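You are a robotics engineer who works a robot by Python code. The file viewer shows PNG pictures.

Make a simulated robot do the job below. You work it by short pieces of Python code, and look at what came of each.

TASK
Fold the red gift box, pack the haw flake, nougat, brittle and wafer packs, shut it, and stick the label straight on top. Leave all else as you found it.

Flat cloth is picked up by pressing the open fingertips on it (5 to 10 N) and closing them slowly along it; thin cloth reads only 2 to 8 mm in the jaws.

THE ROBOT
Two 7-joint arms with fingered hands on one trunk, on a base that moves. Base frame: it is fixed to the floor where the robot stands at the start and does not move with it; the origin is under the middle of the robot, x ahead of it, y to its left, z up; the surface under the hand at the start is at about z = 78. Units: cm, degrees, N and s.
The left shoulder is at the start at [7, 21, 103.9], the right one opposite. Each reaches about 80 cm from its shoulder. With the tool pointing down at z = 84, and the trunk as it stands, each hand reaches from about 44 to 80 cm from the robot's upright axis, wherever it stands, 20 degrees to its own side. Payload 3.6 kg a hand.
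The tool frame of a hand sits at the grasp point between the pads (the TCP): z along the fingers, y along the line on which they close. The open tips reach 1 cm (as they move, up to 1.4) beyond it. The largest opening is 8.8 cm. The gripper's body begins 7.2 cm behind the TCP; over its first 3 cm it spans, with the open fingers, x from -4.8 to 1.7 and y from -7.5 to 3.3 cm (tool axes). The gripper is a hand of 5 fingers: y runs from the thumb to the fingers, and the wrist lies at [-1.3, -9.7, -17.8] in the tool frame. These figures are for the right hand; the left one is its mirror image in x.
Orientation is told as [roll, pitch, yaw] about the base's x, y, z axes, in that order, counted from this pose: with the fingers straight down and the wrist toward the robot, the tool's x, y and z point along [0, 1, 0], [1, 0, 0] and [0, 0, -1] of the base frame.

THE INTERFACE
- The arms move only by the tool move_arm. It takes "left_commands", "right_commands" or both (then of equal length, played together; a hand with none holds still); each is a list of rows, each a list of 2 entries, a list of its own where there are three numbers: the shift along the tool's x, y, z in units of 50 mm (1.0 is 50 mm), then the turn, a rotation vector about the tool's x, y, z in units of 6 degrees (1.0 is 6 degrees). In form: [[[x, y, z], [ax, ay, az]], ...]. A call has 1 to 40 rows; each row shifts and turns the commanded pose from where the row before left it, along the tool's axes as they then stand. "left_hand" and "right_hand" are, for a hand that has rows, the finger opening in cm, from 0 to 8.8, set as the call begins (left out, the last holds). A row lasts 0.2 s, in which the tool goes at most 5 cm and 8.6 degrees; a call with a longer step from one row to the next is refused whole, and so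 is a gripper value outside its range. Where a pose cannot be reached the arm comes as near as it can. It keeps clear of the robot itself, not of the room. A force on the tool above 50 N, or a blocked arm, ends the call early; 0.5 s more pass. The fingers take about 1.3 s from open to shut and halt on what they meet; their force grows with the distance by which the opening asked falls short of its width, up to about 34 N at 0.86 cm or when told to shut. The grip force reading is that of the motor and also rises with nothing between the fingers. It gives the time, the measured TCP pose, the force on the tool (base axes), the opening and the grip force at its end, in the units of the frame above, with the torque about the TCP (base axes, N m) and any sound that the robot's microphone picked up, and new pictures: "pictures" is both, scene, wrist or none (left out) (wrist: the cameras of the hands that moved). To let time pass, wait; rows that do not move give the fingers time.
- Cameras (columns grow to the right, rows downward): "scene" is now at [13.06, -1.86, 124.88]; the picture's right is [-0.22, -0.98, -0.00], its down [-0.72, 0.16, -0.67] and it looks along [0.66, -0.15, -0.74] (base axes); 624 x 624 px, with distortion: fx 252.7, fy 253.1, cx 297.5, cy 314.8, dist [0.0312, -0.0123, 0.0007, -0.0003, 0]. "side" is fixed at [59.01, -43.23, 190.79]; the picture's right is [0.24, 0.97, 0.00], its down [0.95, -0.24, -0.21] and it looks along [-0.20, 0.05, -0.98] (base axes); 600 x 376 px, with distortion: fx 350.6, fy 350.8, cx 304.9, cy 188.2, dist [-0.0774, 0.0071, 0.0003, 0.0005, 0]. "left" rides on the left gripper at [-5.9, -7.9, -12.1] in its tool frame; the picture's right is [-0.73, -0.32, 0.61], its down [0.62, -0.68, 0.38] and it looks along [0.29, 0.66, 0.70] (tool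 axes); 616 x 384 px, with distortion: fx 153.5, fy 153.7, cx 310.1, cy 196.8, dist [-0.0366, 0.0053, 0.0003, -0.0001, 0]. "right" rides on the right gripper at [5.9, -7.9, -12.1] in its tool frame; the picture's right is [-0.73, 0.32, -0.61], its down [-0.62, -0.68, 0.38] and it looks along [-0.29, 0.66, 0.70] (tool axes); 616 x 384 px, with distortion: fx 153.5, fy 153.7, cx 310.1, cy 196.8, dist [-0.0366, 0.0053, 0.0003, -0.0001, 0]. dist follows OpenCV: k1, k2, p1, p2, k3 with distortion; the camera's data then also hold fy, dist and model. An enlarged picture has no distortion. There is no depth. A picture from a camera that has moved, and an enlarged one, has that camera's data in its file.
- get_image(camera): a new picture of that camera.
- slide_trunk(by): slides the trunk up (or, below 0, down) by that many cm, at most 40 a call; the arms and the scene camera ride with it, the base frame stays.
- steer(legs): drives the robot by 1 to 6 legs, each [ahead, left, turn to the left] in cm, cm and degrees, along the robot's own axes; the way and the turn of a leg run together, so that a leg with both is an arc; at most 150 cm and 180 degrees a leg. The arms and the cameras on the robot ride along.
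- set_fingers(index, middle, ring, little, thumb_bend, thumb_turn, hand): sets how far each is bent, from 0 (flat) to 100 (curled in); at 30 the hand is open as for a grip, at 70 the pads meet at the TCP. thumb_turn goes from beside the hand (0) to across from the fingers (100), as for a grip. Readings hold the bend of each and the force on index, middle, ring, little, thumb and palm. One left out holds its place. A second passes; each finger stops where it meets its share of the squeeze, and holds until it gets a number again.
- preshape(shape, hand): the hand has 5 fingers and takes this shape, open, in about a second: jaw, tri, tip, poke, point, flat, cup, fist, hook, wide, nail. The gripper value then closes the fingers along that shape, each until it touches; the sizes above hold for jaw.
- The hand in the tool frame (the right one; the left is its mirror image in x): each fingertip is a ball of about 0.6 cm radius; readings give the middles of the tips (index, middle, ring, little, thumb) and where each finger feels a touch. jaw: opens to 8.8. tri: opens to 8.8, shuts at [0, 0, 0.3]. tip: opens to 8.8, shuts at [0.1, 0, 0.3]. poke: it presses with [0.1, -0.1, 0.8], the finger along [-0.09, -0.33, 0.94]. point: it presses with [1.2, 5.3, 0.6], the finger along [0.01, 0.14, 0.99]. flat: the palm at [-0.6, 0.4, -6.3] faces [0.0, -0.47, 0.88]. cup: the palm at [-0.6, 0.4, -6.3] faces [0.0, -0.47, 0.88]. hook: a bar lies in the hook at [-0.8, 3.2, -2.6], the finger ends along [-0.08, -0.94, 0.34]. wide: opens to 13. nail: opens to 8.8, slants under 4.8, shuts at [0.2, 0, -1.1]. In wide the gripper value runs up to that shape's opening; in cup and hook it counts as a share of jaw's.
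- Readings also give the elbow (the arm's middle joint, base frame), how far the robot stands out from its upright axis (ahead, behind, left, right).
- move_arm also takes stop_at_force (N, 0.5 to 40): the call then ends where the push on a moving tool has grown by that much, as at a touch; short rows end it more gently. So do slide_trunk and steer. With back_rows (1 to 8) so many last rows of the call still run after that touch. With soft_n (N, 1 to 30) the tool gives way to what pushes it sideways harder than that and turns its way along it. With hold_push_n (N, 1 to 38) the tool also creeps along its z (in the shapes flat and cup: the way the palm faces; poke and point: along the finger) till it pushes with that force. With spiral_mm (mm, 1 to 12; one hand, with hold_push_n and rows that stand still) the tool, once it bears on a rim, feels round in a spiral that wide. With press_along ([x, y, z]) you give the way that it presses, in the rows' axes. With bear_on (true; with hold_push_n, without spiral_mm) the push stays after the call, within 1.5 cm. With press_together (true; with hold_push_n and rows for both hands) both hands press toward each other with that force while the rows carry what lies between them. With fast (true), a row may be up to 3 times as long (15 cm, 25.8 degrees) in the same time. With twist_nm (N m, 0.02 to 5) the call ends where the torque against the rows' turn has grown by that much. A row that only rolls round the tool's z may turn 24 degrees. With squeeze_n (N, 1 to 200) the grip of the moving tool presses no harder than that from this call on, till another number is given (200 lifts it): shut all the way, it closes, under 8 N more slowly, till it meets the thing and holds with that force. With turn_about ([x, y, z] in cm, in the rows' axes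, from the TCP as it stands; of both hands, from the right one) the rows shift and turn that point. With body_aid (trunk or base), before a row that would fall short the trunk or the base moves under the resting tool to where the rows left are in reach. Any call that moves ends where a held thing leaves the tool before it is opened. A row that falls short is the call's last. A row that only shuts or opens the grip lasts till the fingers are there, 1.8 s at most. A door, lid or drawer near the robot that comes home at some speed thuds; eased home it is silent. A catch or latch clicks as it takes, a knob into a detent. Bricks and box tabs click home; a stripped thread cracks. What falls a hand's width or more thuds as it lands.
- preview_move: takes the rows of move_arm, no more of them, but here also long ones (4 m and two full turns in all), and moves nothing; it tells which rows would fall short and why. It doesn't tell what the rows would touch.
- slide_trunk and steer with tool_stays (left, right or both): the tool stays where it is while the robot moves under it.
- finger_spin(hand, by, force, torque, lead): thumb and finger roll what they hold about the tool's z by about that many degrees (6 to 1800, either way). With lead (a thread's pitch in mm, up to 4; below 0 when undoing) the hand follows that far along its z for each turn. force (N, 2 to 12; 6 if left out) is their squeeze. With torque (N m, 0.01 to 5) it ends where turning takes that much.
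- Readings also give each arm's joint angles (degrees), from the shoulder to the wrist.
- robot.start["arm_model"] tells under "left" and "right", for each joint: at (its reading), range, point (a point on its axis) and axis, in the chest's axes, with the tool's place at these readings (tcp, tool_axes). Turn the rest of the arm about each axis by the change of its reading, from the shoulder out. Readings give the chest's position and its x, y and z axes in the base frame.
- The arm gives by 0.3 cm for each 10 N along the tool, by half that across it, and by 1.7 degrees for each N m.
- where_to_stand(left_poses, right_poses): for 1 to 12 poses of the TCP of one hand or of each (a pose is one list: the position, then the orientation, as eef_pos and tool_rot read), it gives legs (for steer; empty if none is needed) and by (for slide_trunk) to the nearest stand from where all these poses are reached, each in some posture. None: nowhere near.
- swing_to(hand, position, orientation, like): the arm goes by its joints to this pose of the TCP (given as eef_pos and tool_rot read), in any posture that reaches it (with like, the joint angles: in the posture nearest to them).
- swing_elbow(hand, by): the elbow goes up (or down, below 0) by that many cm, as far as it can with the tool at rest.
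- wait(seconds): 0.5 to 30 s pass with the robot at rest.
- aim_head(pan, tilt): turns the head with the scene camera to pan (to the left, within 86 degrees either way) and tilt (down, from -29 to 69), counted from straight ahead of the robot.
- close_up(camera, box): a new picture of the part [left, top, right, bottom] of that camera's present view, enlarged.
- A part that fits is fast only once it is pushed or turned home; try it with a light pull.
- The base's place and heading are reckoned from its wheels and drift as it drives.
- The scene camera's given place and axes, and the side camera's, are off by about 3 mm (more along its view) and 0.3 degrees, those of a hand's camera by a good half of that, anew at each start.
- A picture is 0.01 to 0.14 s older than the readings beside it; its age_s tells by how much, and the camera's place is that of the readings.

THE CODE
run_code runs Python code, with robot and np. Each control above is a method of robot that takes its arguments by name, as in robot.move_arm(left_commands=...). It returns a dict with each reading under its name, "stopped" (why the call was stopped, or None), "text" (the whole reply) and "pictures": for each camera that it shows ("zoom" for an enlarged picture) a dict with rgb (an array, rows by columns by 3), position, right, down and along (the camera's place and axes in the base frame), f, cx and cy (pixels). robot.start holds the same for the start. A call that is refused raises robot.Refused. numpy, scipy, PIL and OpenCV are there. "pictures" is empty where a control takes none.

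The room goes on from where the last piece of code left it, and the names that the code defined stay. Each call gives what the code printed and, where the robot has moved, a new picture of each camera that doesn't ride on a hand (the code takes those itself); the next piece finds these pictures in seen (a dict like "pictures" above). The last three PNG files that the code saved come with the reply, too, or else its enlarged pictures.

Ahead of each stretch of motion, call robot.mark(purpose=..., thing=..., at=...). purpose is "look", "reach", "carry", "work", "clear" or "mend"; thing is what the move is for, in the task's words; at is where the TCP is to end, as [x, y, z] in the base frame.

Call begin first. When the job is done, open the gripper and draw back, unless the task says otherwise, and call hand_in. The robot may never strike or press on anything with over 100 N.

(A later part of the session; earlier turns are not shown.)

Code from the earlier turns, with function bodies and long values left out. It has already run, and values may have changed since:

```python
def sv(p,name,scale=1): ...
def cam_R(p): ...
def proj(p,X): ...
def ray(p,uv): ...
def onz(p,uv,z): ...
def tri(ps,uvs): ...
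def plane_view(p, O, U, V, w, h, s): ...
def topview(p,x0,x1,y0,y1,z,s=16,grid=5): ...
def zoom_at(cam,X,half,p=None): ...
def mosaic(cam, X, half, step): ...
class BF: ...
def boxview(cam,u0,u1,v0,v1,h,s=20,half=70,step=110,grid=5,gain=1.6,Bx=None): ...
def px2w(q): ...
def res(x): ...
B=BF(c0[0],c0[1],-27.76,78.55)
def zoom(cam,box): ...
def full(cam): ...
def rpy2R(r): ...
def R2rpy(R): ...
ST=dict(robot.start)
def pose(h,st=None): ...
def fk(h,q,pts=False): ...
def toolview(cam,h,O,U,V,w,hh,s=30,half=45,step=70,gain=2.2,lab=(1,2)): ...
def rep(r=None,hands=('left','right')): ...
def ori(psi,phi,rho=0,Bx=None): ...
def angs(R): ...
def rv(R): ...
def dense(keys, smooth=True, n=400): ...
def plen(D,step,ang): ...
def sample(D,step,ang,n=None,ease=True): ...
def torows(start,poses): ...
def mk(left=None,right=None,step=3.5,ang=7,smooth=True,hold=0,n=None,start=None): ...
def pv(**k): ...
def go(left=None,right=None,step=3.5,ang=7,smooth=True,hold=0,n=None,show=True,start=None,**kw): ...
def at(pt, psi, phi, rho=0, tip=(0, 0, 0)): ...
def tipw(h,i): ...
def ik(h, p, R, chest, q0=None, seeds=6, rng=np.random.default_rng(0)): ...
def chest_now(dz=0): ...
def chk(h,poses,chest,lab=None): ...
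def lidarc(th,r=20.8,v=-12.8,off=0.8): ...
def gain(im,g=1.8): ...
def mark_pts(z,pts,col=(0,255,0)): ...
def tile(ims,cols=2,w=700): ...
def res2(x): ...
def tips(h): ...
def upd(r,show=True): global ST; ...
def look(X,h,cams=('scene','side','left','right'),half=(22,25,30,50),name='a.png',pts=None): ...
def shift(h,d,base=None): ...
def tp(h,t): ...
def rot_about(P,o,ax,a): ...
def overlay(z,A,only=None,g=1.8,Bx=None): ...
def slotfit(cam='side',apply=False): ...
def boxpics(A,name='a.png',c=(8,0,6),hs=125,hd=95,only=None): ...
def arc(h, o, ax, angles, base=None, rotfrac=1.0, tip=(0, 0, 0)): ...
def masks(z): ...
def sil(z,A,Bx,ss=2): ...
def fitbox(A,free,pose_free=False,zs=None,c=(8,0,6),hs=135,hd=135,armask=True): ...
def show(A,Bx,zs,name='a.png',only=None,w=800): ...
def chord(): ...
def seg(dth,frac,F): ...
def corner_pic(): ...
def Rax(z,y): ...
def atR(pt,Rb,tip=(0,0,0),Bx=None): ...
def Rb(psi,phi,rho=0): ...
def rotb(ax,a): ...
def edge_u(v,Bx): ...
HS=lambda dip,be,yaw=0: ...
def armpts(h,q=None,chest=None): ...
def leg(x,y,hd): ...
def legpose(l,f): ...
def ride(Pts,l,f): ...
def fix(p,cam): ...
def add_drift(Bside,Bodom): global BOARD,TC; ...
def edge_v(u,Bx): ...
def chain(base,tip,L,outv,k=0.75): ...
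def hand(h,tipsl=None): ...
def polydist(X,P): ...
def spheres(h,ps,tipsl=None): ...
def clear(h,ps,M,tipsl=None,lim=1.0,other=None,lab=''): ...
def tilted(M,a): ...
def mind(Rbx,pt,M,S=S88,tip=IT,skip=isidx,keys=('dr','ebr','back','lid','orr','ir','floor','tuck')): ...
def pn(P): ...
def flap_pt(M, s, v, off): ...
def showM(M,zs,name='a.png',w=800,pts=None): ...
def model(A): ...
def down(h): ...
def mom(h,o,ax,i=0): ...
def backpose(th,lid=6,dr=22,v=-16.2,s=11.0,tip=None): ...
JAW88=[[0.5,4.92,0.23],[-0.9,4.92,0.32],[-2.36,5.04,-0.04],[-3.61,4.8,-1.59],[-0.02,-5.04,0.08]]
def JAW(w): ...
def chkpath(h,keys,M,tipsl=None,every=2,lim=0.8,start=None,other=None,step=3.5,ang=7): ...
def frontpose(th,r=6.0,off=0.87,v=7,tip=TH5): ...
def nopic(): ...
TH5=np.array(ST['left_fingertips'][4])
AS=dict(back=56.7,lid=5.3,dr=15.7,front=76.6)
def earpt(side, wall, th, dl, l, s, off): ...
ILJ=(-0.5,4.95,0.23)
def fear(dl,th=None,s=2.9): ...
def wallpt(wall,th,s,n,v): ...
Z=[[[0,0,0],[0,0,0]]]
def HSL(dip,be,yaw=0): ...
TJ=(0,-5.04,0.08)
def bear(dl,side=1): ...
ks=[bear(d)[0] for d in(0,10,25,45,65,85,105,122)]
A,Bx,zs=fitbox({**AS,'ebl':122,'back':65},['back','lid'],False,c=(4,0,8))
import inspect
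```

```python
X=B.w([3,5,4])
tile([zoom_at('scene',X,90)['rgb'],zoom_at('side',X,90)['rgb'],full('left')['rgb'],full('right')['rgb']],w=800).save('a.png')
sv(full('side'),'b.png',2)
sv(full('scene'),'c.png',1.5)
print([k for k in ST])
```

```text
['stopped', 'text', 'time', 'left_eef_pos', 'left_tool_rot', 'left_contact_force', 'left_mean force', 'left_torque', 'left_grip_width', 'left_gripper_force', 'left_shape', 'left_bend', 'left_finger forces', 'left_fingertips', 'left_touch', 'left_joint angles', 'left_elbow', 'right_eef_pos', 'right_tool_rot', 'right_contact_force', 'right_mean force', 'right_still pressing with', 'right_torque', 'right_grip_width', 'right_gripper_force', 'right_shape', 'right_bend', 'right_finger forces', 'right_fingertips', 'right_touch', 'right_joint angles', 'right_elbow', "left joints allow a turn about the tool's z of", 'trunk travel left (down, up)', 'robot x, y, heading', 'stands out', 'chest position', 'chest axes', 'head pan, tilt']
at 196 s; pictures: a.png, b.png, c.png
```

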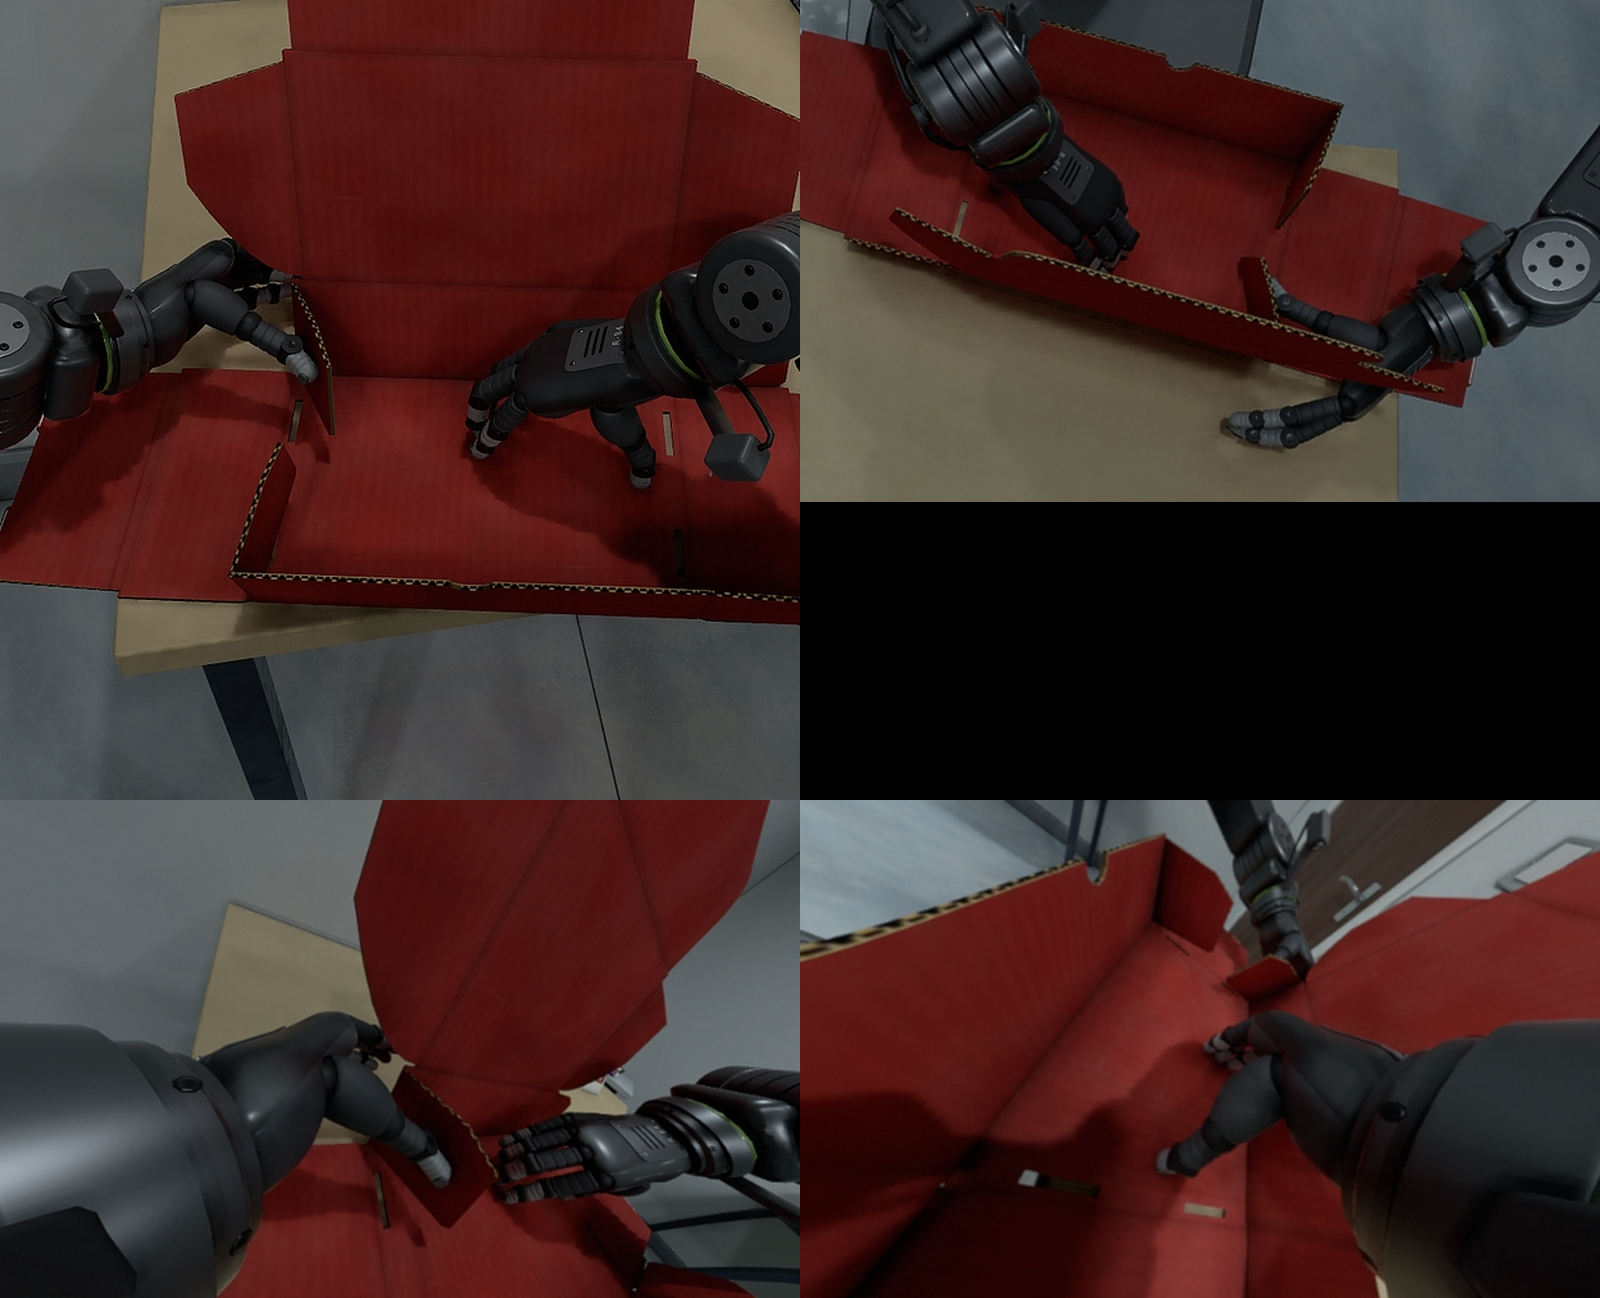

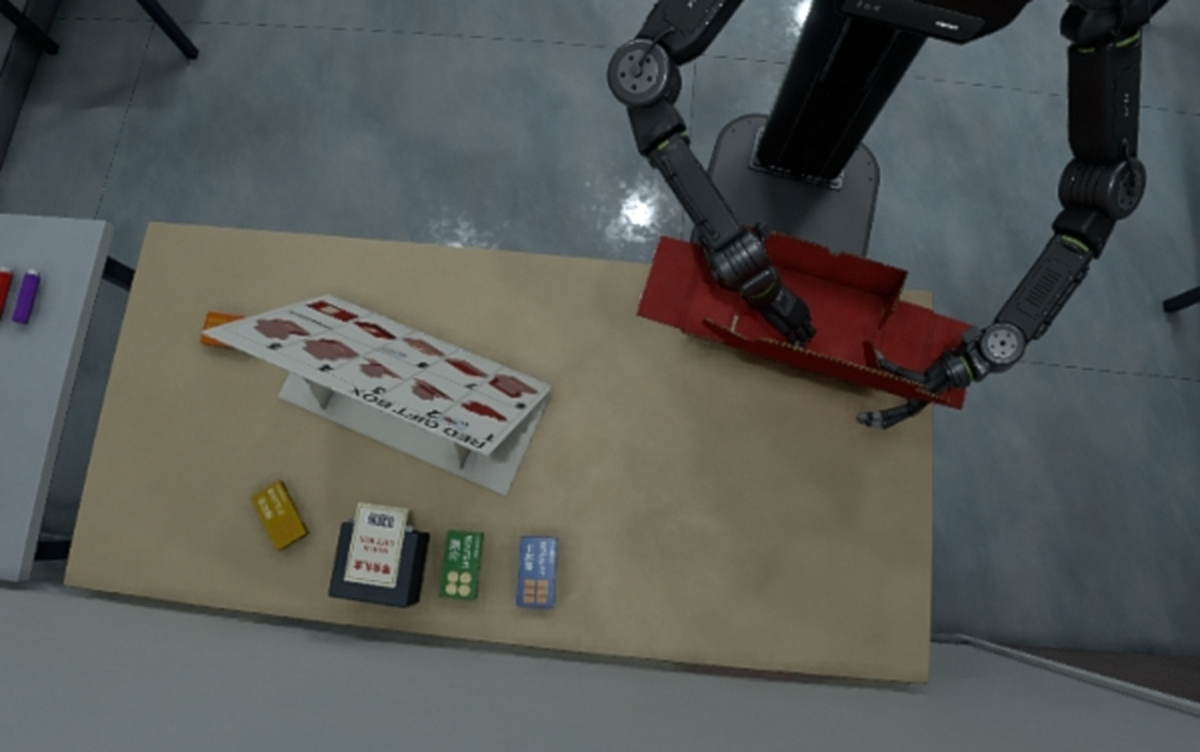

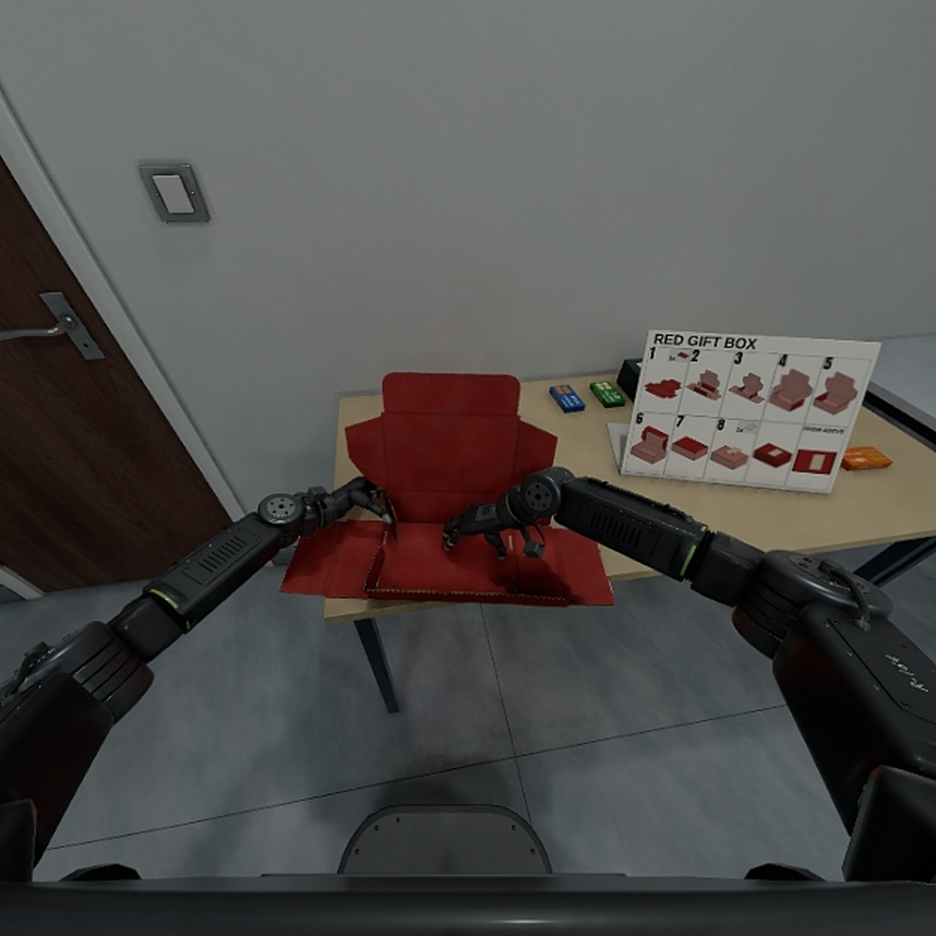

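```python
A,Bx,zs=fitbox({**AS,'ebl':115,'back':73},['back','ebl','front','efl'],False)
show(A,Bx,zs)
p,R=pose('left'); print(B.R.T@R)
tgt=(B.w(wallpt(1,73,4.7,1.0,8.6)),R)
for w,dl in((8.8,125),(5,138),(2.6,152)):
    clear('left',tgt,model({**AS,'ebl':dl,'back':73}),JAW(w),lab=str(w))
    T=JAW(w).copy(); T[:,0]*=-1
    print(B.b(T@R.T+tgt[0]).round(1))
print(ik('left',*tgt,chest_now(),ST['left_joint angles']))
```

```text
{'back': 72.5, 'ebl': 118.8, 'front': 74.3, 'efl': 102.2} pose shift 
[[-0.07  1.    0.02]
 [ 0.35  0.04 -0.93]
 [-0.93 -0.06 -0.35]]
8.8 thumb3-ebl -0.8, palm-dl -0.1, index1-dl 0.1, thumb2-ebl 0.4, index1-back 0.8, index1-ebl 0.9, palm-back 1.0, palm-ebl 1.0
[[13.5  8.4  4.8]
 [13.4  8.8  3.5]
 [13.4  9.7  2.2]
 [13.  11.6  1.6]
 [ 3.5  8.3  4.9]]
5 thumb3-ebl -0.8, palm-dl -0.1, index1-dl 0.1, index1-back 0.5, thumb2-ebl 0.6, index1-ebl 0.6, index1-lid 0.8, palm-back 1.0, palm-ebl 1.0
[[11.6  8.   4.8]
 [11.5  8.5  3.5]
 [11.5  9.3  2.2]
 [11.3 11.   1.5]
 [ 5.4  8.   4.7]]
2.6 thumb3-ebl -0.4, palm-dl -0.1, index3-back -0.0, index1-dl 0.1, index1-back 0.2, index1-ebl 0.2, middle3-back 0.3, index2-back 0.3, index1-lid 0.4
[[10.4  8.   4.9]
 [10.3  8.5  3.5]
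 [10.3  9.3  2.3]
 [10.2 10.8  1.5]
 [ 6.6  8.1  4.6]]
(array([ 30.83,  27.62, -38.  ,  70.23, 103.79, -32.38,   8.61]), np.float64(0.0004038910841002811), np.float64(48.62329682917538))
at 198 s; pictures: a.png
```

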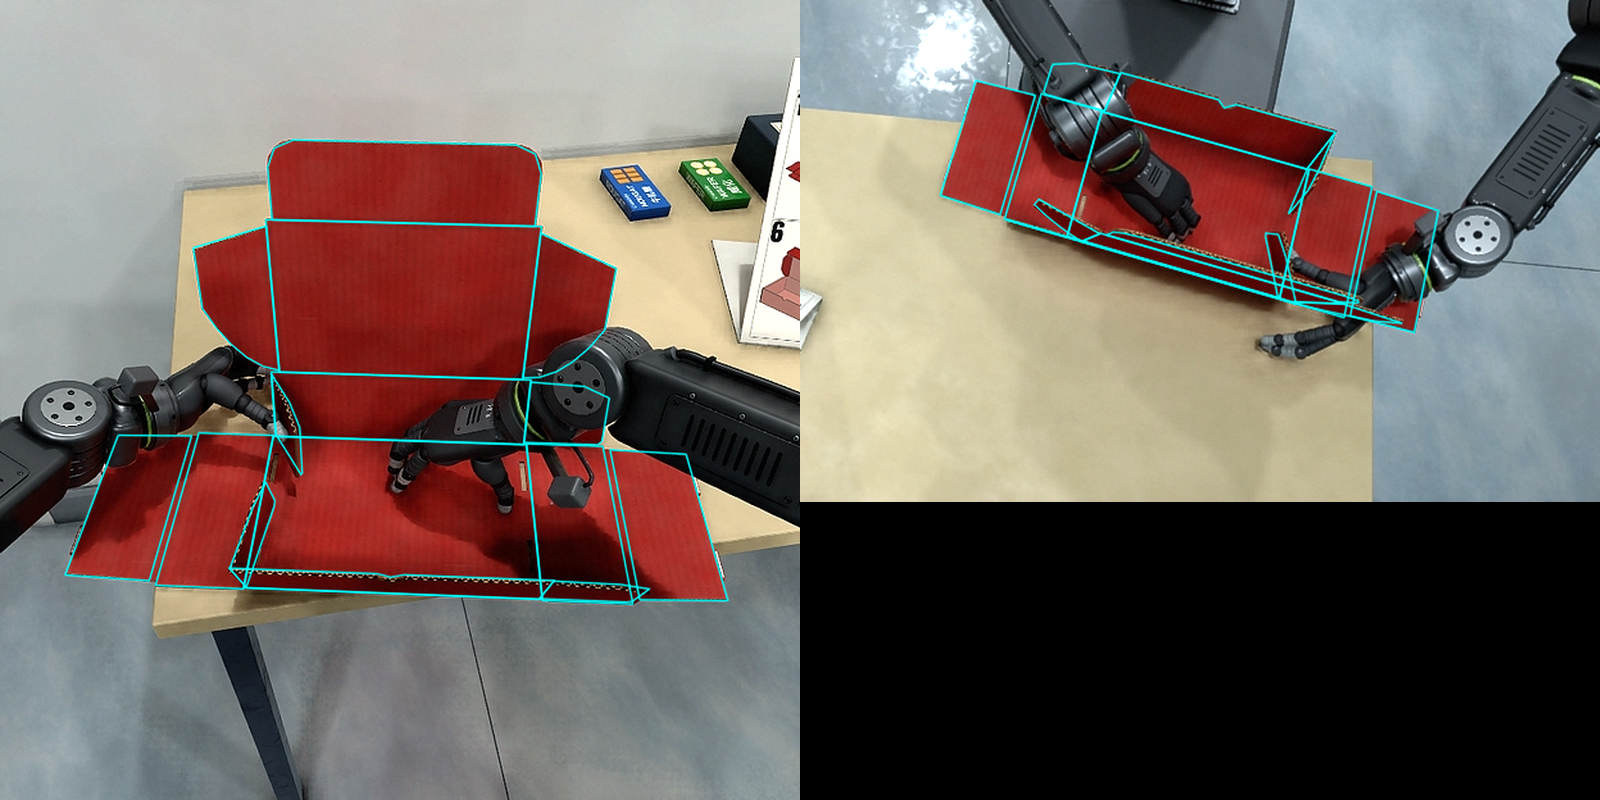

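```python
tgt=(B.w(wallpt(1,73,4.4,0.9,9.0)),R)
robot.mark(purpose='work',thing='back-left ear of the red gift box',at=list(tgt[0]))
r=go(left=[tgt],n=4,hold=3,left_hand=2.8)
rep()
print(ST['left_fingertips'],ST['left_touch'])
print([B.b(tipw('left',i)).round(1) for i in range(5)])
A,Bx,zs=fitbox({**AS,'ebl':148,'back':73},['back','ebl'],False)
show(A,Bx,zs)
```

```text
t 200.5 left box [8.56 8.9  4.44] ang [  2.7  -3.2 -69.2] F [ 1.6 -0.5  1. ] w 2.3 ff [2.2, 0.1, 0.1, 0.1, 1.2, 0.0] q6 -24.3
t 200.5 left box [8.56 8.9  4.44] ang [  2.7  -3.2 -69.2] F [ 1.6 -0.5  1. ] w 2.3 ff [2.2, 0.1, 0.1, 0.1, 1.2, 0.0] q6 -24.3
t 200.5 right box [ 1.66 -5.15  0.8 ] ang [78.2  2.1 -0.2] F [-0.5 -2.5 24.9] w 7.82 ff [0.0, 17.4, 0.1, 0.0, 8.5, 0.0] q6 -47.6
[[-0.5, 1.1, 0.19], [0.89, 1.15, 0.21], [2.29, 1.04, 0.02], [3.51, 1.1, -1.01], [-0.04, -1.54, 0.07]] [[-0.47, 0.56, 0.18], None, None, None, [-0.08, -0.96, 0.28]]
[array([9.7, 8.6, 4.8]), array([9.7, 9.1, 3.5]), array([9.4, 9.7, 2.2]), array([ 9.4, 11.1,  1.5]), array([7. , 8.8, 4.5])]
{'back': 82.2, 'ebl': 137.9} pose shift
at 201 s; pictures: scene, side, a.png
```

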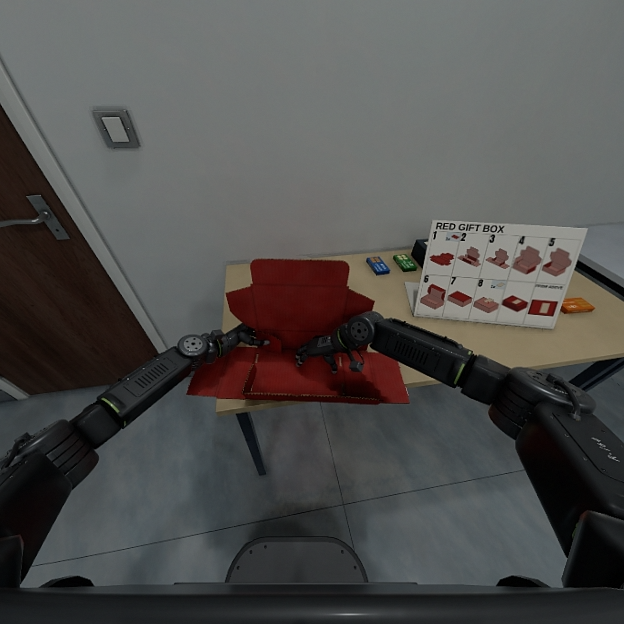

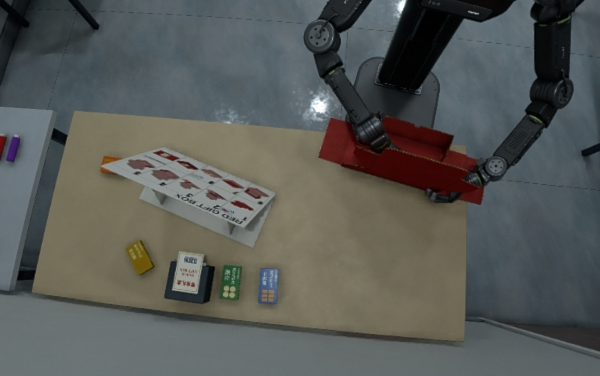

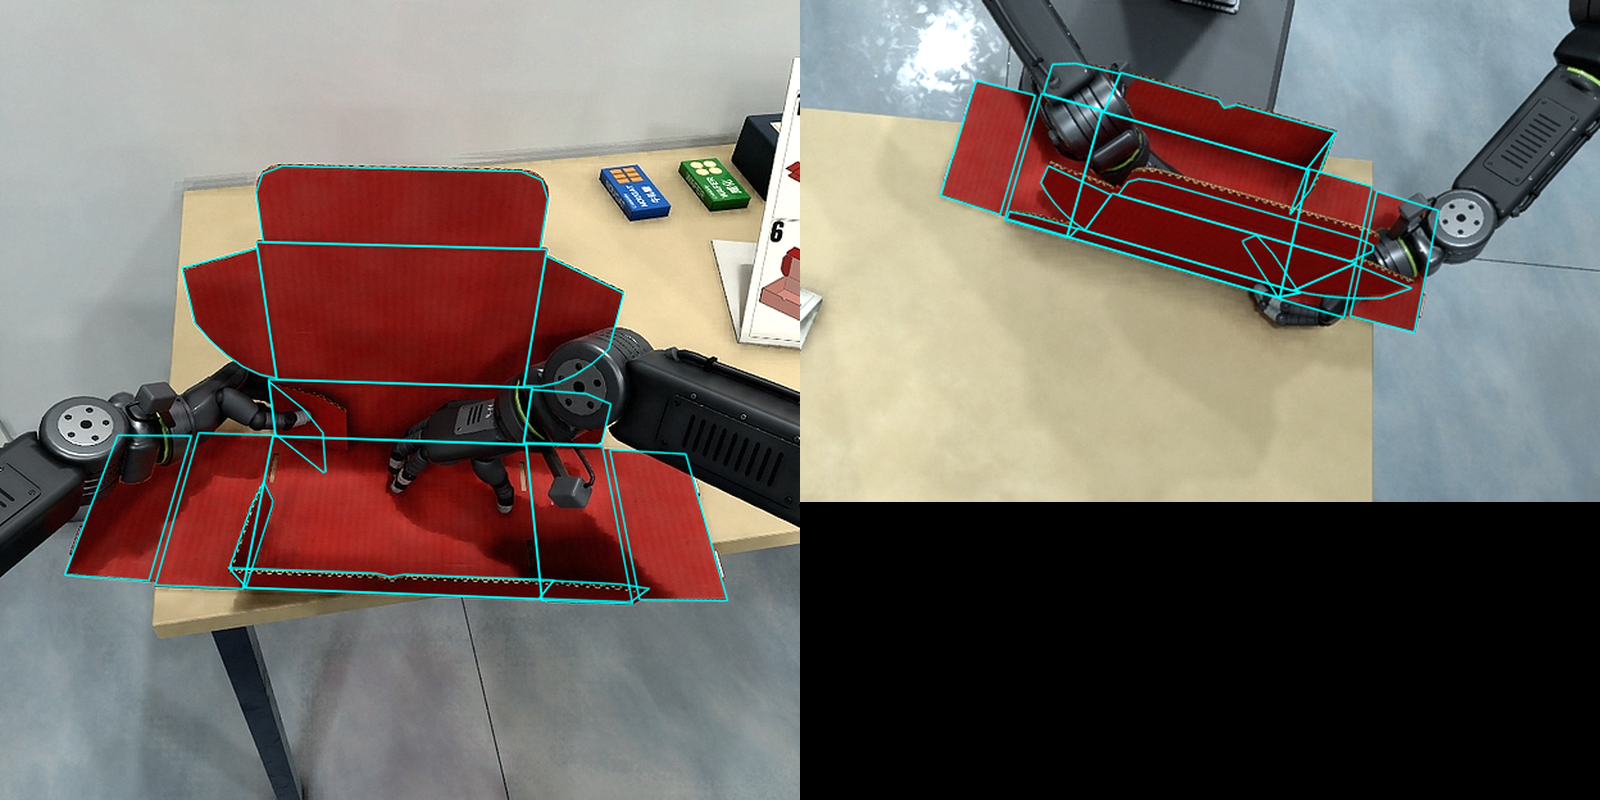

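```python
A,Bx,zs=fitbox({**AS,'ebl':162,'back':82},['back','lid','tuck','dr','dl'],False)
show(A,Bx,zs)
M=model({**A})
for k in ('efr','ebr','or','ir','dr','lid','back'):
    print(k, model({})[k].round(2).tolist())
print(list(M))
```

```text
{'back': 85.4, 'lid': 5.0, 'tuck': 1.7, 'dr': 17.0, 'dl': 2.0} pose shift 
efr [[-8.35, -12.38, 0.0], [-8.35, -19.6, 0.0], [-8.75, -20.0, 0.0], [-13.8, -20.0, 0.0], [-15.0, -17.5, 0.0], [-15.3, -12.38, 0.0]]
ebr [[8.35, -12.38, 0.0], [8.35, -19.6, 0.0], [8.75, -20.0, 0.0], [13.8, -20.0, 0.0], [15.0, -17.5, 0.0], [15.3, -12.38, 0.0]]
or [[-8.2, -12.65, 0.0], [-8.2, -20.2, 0.0], [8.2, -20.2, 0.0], [8.2, -12.65, 0.0]]
ir [[-7.8, -20.85, 0.0], [-7.57, -28.23, 0.0], [7.57, -28.23, 0.0], [7.8, -20.85, 0.0]]
dr [[15.75, -11.6, 0.0], [16.15, -13.1, 0.0], [17.15, -14.6, 0.0], [18.55, -15.9, 0.0], [20.3, -17.1, 0.0], [22.4, -18.15, 0.0], [28.48, -18.15, 0.0], [30.7, -11.6, 0.0]]
lid [[15.55, -11.6, 0.0], [31.3, -11.6, 0.0], [31.3, 11.6, 0.0], [15.55, 11.6, 0.0]]
back [[8.1, -12.38, 0.0], [15.55, -12.38, 0.0], [15.55, 12.38, 0.0], [8.1, 12.38, 0.0]]
['floor', 'front', 'back', 'lid', 'tuck', 'dl', 'ebl', 'efl', 'ol', 'il', 'dr', 'ebr', 'efr', 'or', 'ir']
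at 203 s; pictures: a.png
```

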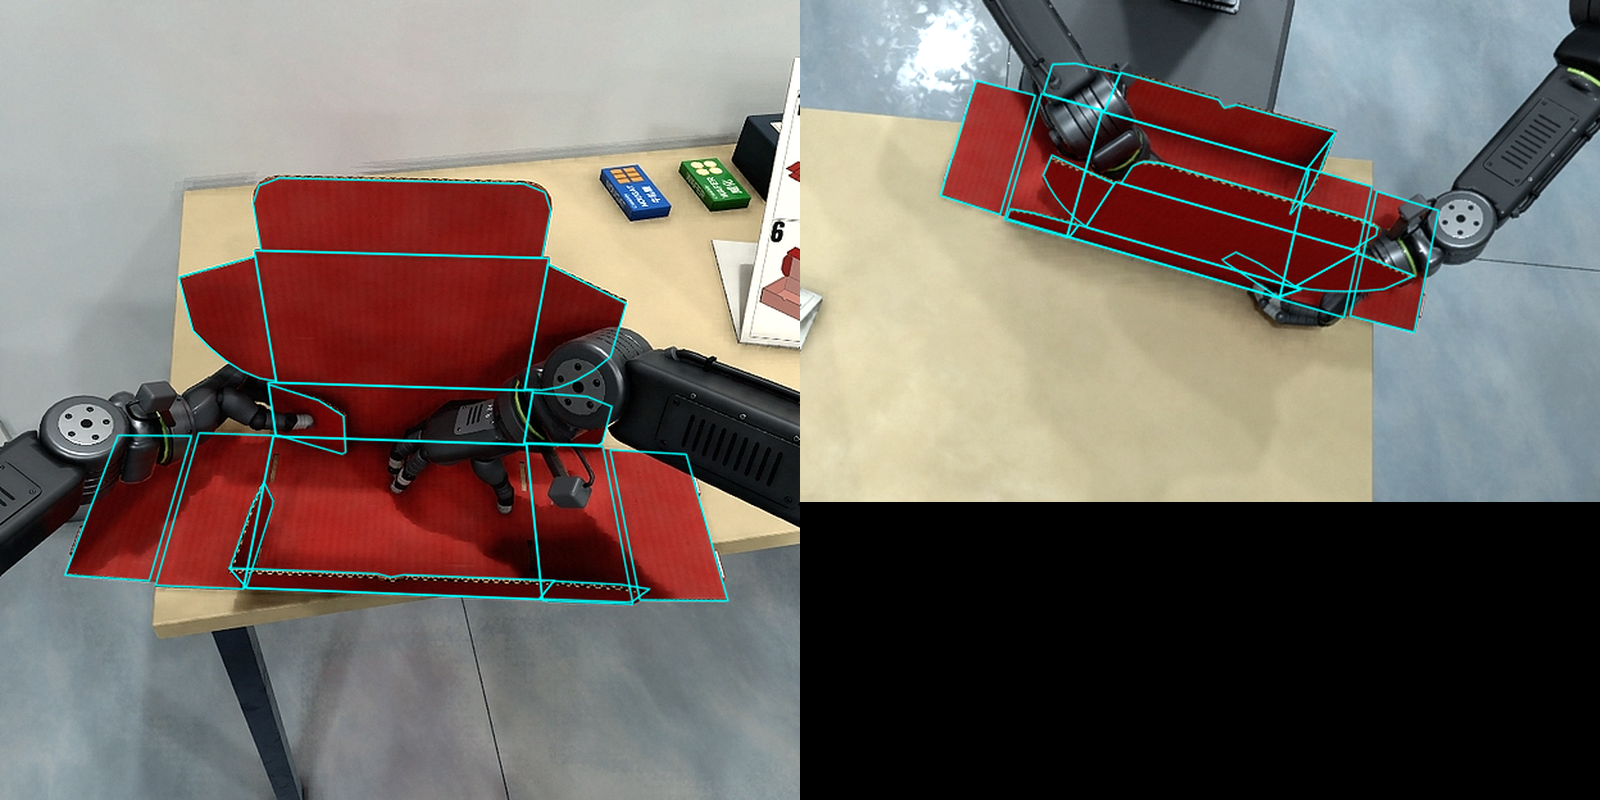

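```python
AS.update(lid=5.0,tuck=1.5,dr=16.5,dl=1.5,ebl=168)
def edgepts(P,n=12):
    return np.vstack([np.linspace(P[i],P[(i+1)%len(P)],n) for i in range(len(P))])
def pgap(P,Q):
    return min(polydist(edgepts(P),Q).min(),polydist(edgepts(Q),P).min())
for bw in (76,78,80,82,84,86,88):
    out=[]
    for o,i in((50,0),(60,0),(65,0),(70,0),(75,0),(80,0),(90,0),(90,30),(90,60)):
        M=model({**AS,'back':bw,'orr':o,'ir':i})
        out.append(min(pgap(M['ir'],M['dr']),pgap(M['ir'],M['lid'])))
    print(bw,np.round(out,2))
print(ST['robot x, y, heading'],ST['chest position'],ST['right_joint angles'],ST['left_joint angles'])
print(B.b(np.array(ST['chest position'])), TJ, ILJ, JAW88, TH5)
```

```text
76 [4.55 2.82 1.95 1.46 1.47 1.56 1.84 1.88 1.92]
78 [4.47 2.64 1.67 1.04 1.12 1.25 1.57 1.61 1.65]
80 [4.41 2.52 1.43 0.56 0.76 0.94 1.3  1.34 1.38]
82 [4.37 2.45 1.31 0.06 0.42 0.64 1.02 1.07 1.11]
84 [4.35 2.44 1.3  0.01 0.01 0.32 0.75 0.8  0.84]
86 [4.34 2.42 1.28 0.   0.03 0.   0.47 0.52 0.57]
88 [4.32 2.4  1.26 0.   0.03 0.01 0.05 0.25 0.3 ]
[-10.65, 21.54, -28.2] [-10.7, 21.62, 116.74] [57.0, 32.4, -76.7, 81.6, 86.9, -47.6, -38.6] [37.4, 34.0, -53.9, 70.4, 123.7, -24.3, -0.1]
[-51.15  -1.97  38.51] (0, -5.04, 0.08) (-0.5, 4.95, 0.23) [[0.5, 4.92, 0.23], [-0.9, 4.92, 0.32], [-2.36, 5.04, -0.04], [-3.61, 4.8, -1.59], [-0.02, -5.04, 0.08]] [ 0.01 -3.09  0.23]
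at 203 s; pictures: none, as the robot has not moved
```

```python
def lhold(th,s=4.4,v=9.0,n=0.1,dip=21):
    return atR(wallpt(1,th,s,n,v),HSL(dip,90-th,0))
tgt=lhold(78)
print(B.R.T@tgt[1])
clear('left',tgt,model({**AS,'ebl':176,'back':78}),JAW(0.5),lab='hold')
print(ik('left',*tgt,chest_now(),ST['left_joint angles']))
print(ik('left',*lhold(87),chest_now(),ST['left_joint angles']))
robot.mark(purpose='work',thing='back wall of the red gift box (hold it)',at=list(tgt[0]))
r=go(left=[tgt],n=3,hold=2,left_hand=0)
print(ST['left_fingertips'],ST['left_touch'],ST['left_gripper_force'])
```

```text
[[-0.19  0.98 -0.07]
 [ 0.36  0.   -0.93]
 [-0.91 -0.21 -0.35]]
hold thumb3-ebl -0.1, index3-back -0.1, middle3-back -0.1, ring3-back -0.0, little3-back 0.1, ring3-ebl 0.1, middle3-ebl 0.2, thumb3-back 0.2, little3-ebl 0.2
(array([ 36.8 ,  28.17, -43.04,  64.51, 105.15, -38.67,  15.3 ]), np.float64(0.0016320959611341042), np.float64(42.32515125563223))
(array([ 31.21,  27.01, -36.77,  67.55, 106.67, -36.32,   3.52]), np.float64(0.0017375533494733387), np.float64(44.68122108064687))
t 204.6 left box [8.98 8.97 4.3 ] ang [ -0.5 -11.8 -69.2] F [ 4.9 -1.6  1.1] w 0.16 ff [18.1, 7.8, 3.8, 3.8, 27.7, 0.0] q6 -31.4
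[[-0.47, 0.26, 0.36], [0.95, 0.43, 0.15], [2.45, 0.47, 0.0], [3.65, 0.53, -1.03], [-0.01, -1.2, 0.19]] [[-0.48, -0.19, 0.33], [0.83, -0.09, 0.24], [2.37, 0.18, 0.06], [3.61, 0.19, -0.98], [0.03, -0.84, 0.12]] 34.0
at 205 s; pictures: scene, side
```

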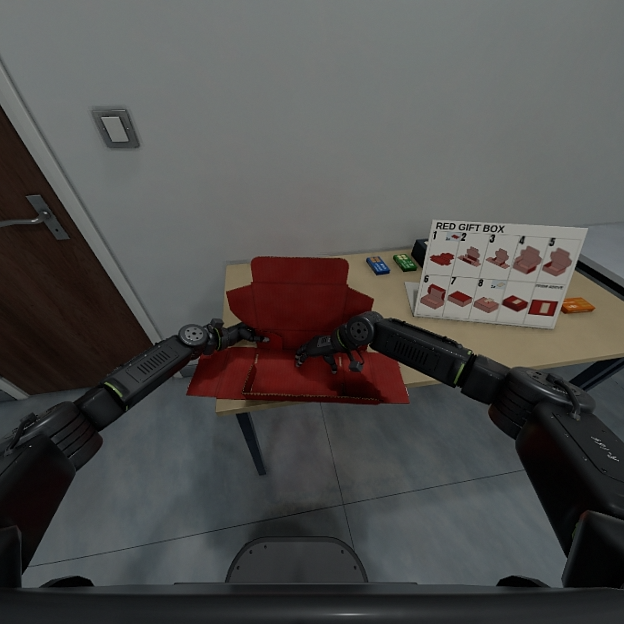

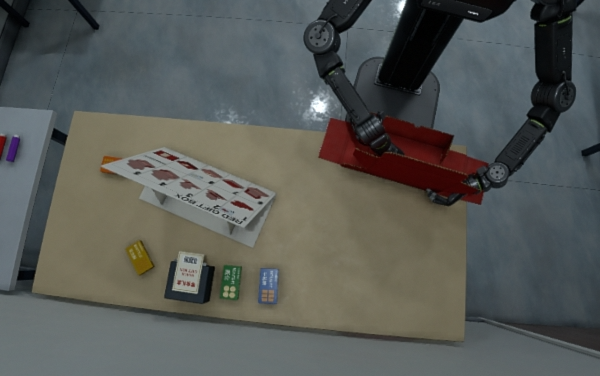

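```python
print(Z)
ZR=[[0,0,0],[0,0,0]]
dirw=B.R@np.array([-np.cos(np.radians(80)),0,-np.sin(np.radians(80))])
r=robot.move_arm(left_commands=[ZR]*5,hold_push_n=14,press_along=list(map(float,pose('left')[1].T@dirw)),bear_on=True); upd(r)
print(r['text'][:300])
A,Bx,zs=fitbox({**AS,'ebl':176,'back':80},['back','lid','dr'],True)
show(A,Bx,zs)
```

```text
[[[0, 0, 0], [0, 0, 0]]]
t 207.8 left box [8.93 8.86 4.24] ang [ -0.5 -11.6 -69.4] F [ 7.6 -2.  12.1] w 0.07 ff [17.7, 9.8, 3.9, 3.4, 29.0, 0.0] q6 -32.0
t 207.8 right box [ 1.57 -5.06  0.85] ang [78.3  1.7  0. ] F [-0.3 -2.  26.3] w 7.81 ff [0.0, 14.5, 0.0, 0.0, 10.7, 0.0] q6 -47.9
time: 207.8
left_eef_pos: [46.57, 0.49, 82.47]
left_tool_rot: [-69.4, 11.6, -31.0]
left_contact_force: [5.5, -5.6, 12.1]
left_mean force: [5.27, -5.29, 8.36]
left_still pressing with: 14
left_torque: [-0.18, -0.12, -0.06]
left_grip_width: 0.07
left_gripper_force: 33.7
left_shape: jaw
left_bend: [71.
{'back': 80.8, 'lid': 6.3, 'dr': 18.6} pose shift [-0.06  0.02  0.09]
at 208 s; pictures: scene, side, a.png
```

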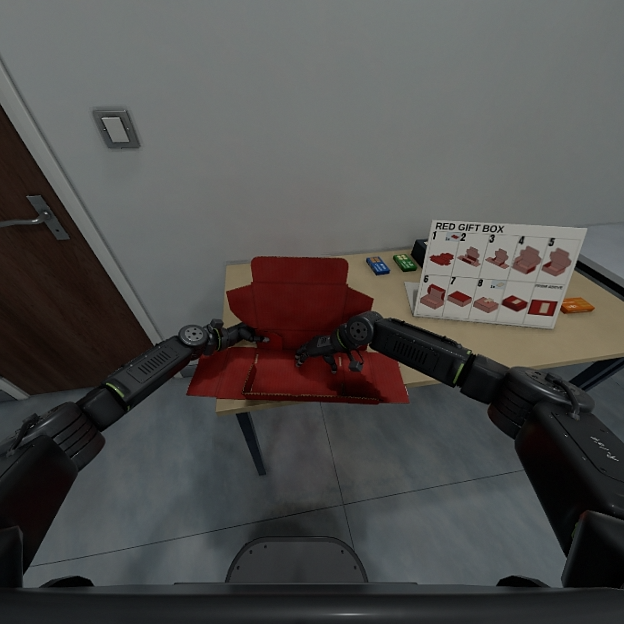

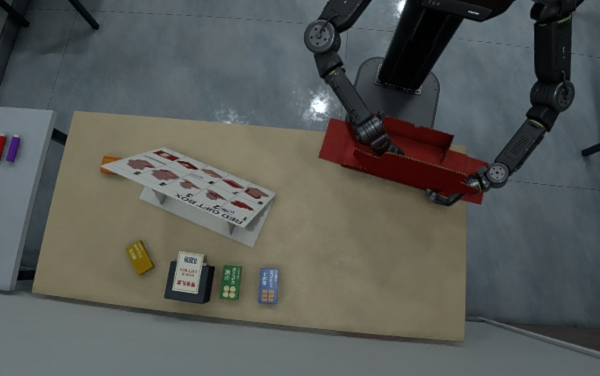

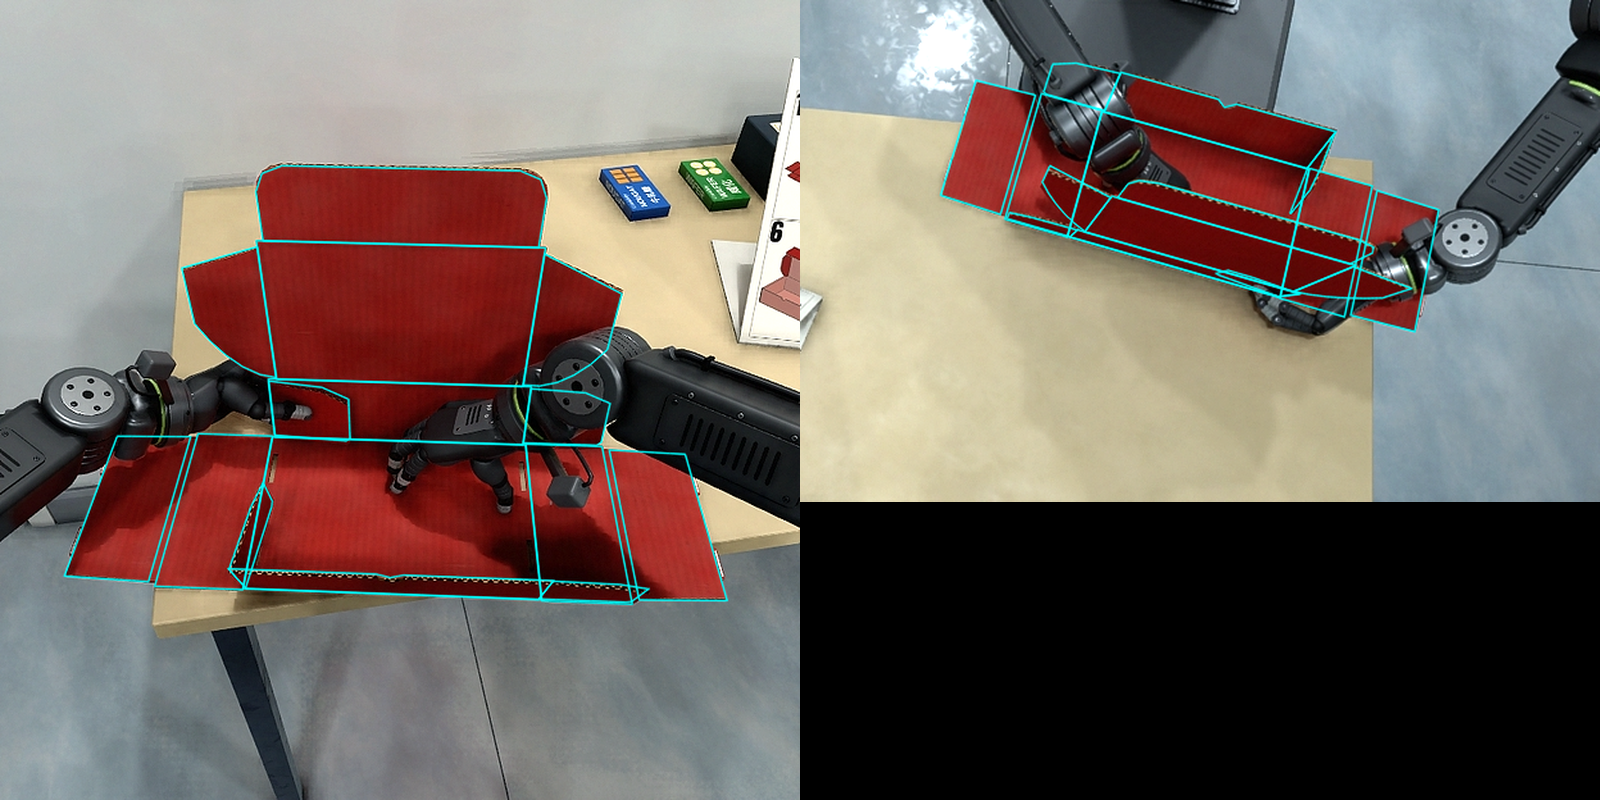

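```python
AS.update(back=81,ebl=176,lid=6,dr=17.5)
IRJ=(0.5,4.95,0.23)
def fearR(dl,th=None,s=2.9):
    th=np.interp(dl,[0,20,60,90,140],[77,85,82,77,70]) if th is None else th
    off=np.interp(dl,[0,45],[3.4,0.7]); l=np.interp(dl,[0,60],[4.2,5.2])
    return at(earpt(-1,-1,th,dl,l,s,off),np.interp(dl,[0,60,140],[48,35,15]),np.interp(dl,[0,90,140],[3,5,12]),0,IRJ),th
q=ST['right_joint angles']; ch=chest_now()
for dl in (0,20,45,70,90,115,140):
    ps,th=fearR(dl); q,e,m=ik('right',*ps,ch,q)
    clear('right',ps,model({**AS,'front':th,'efr':dl}),JAW88,lab='%d %s e%.2f m%.0f'%(dl,B.b(ps[0]).round(1),e,m))
s0=fearR(0)[0]
keys=[shift('right',[-0.5,-0.5,5]),at([-4,-8,10.5],66,3),shift('right',[0.5,0.5,7.5],s0),s0]
chkpath('right',keys,model(AS),JAW88,lim=1.5)
```

```text
0 [-15.  -20.6   1.9] e0.00 m14 little2-efr -0.9, little3-efr -0.9, little1-efr -0.1, ring1-efr -0.1, ring2-efr -0.1, ring3-efr 0.1, middle1-efr 1.0, middle2-efr 1.0
20 [-12.1 -21.2   2.7] e0.00 m17 ring2-efr 0.0, ring3-efr 0.0, little3-efr 0.2, little2-efr 0.3, ring1-efr 0.3, middle2-efr 0.6, middle3-efr 0.6, middle1-efr 0.7
45 [ -9.  -19.8   3. ] e0.00 m19 index2-efr -0.3, index3-efr -0.3, middle2-efr -0.2, middle3-efr -0.2, index1-efr -0.1, middle1-efr -0.0, ring2-efr 0.1, ring3-efr 0.1, ring1-efr 0.5
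70 [ -7.9 -17.9   3.4] e0.00 m19 index2-efr -0.3, index3-efr -0.3, index1-efr -0.2, middle2-efr 0.6, middle3-efr 0.6, middle1-efr 0.7
90 [ -7.8 -15.8   3.7] e0.00 m17 index2-efr -0.3, index3-efr -0.3, index1-efr -0.2
115 [ -8.5 -13.1   3.6] e0.00 m15 index2-efr -0.2, index3-efr -0.2, index1-efr -0.1
140 [-10.  -10.6   3.1] e0.00 m11 index1-efr -0.3, index3-efr -0.2, index2-efr -0.1, middle3-efr 1.0
right 12 rows; near: {'floor': (1.4, 'thumb3', '1/12'), 'efr': (-0.8, 'little3', '12/12')}
at 208 s; pictures: none, as the robot has not moved
```

```python
keys=[shift('right',[-0.5,-0.5,5]),at([-5,-9,11],66,3),shift('right',[-2.0,0,8],s0),shift('right',[-2.8,-0.3,3.5],s0),shift('right',[-1.8,-0.2,0.3],s0)]
chkpath('right',keys,model(AS),JAW88,lim=1.5)
arcs=[fearR(dl)[0] for dl in (0,20,45,70,92)]
robot.mark(purpose='reach',thing='front-right ear of the red gift box',at=list(keys[-1][0]))
r=go(right=keys)
robot.mark(purpose='work',thing='front-right ear of the red gift box',at=list(arcs[-1][0]))
r=go(right=arcs,step=1.6)
rep()
A,Bx,zs=fitbox({**AS,'efr':92,'front':77},['back','front','efr'],True)
show(A,Bx,zs)
```

```text
right 13 rows; near: {'floor': (1.4, 'thumb3', '1/13'), 'efr': (0.5, 'little2', '13/13')}
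t 212.1 right box [-16.91 -20.87   1.36] ang [47.6  2.5 -0.2] F [-1.1  0.1  0.5] w 8.17 ff [0.0, 0.0, 0.0, 0.1, 0.1, 0.1] q6 -31.2
t 215.9 right box [ -7.9  -15.49   3.68] ang [27.3  4.8 -0.1] F [-0.5 -1.1  0.2] w 8.21 ff [0.7, 0.0, 0.1, 0.0, 0.0, 0.1] q6 -54.2
t 215.9 left box [8.86 9.1  2.93] ang [ -0.1 -12.4 -69. ] F [ 4.2  1.4 13.7] w 0.0 ff [26.6, 3.8, 0.4, 1.0, 35.6, 0.0] q6 -31.9
t 215.9 right box [ -7.9  -15.49   3.68] ang [27.3  4.8 -0.1] F [-0.5 -1.1  0.2] w 8.21 ff [0.7, 0.0, 0.1, 0.0, 0.0, 0.1] q6 -54.2
{'back': 48.1, 'front': 73.7, 'efr': 109.5} pose shift [-2.09  0.12  0.13]
at 216 s; pictures: scene, side, a.png
```

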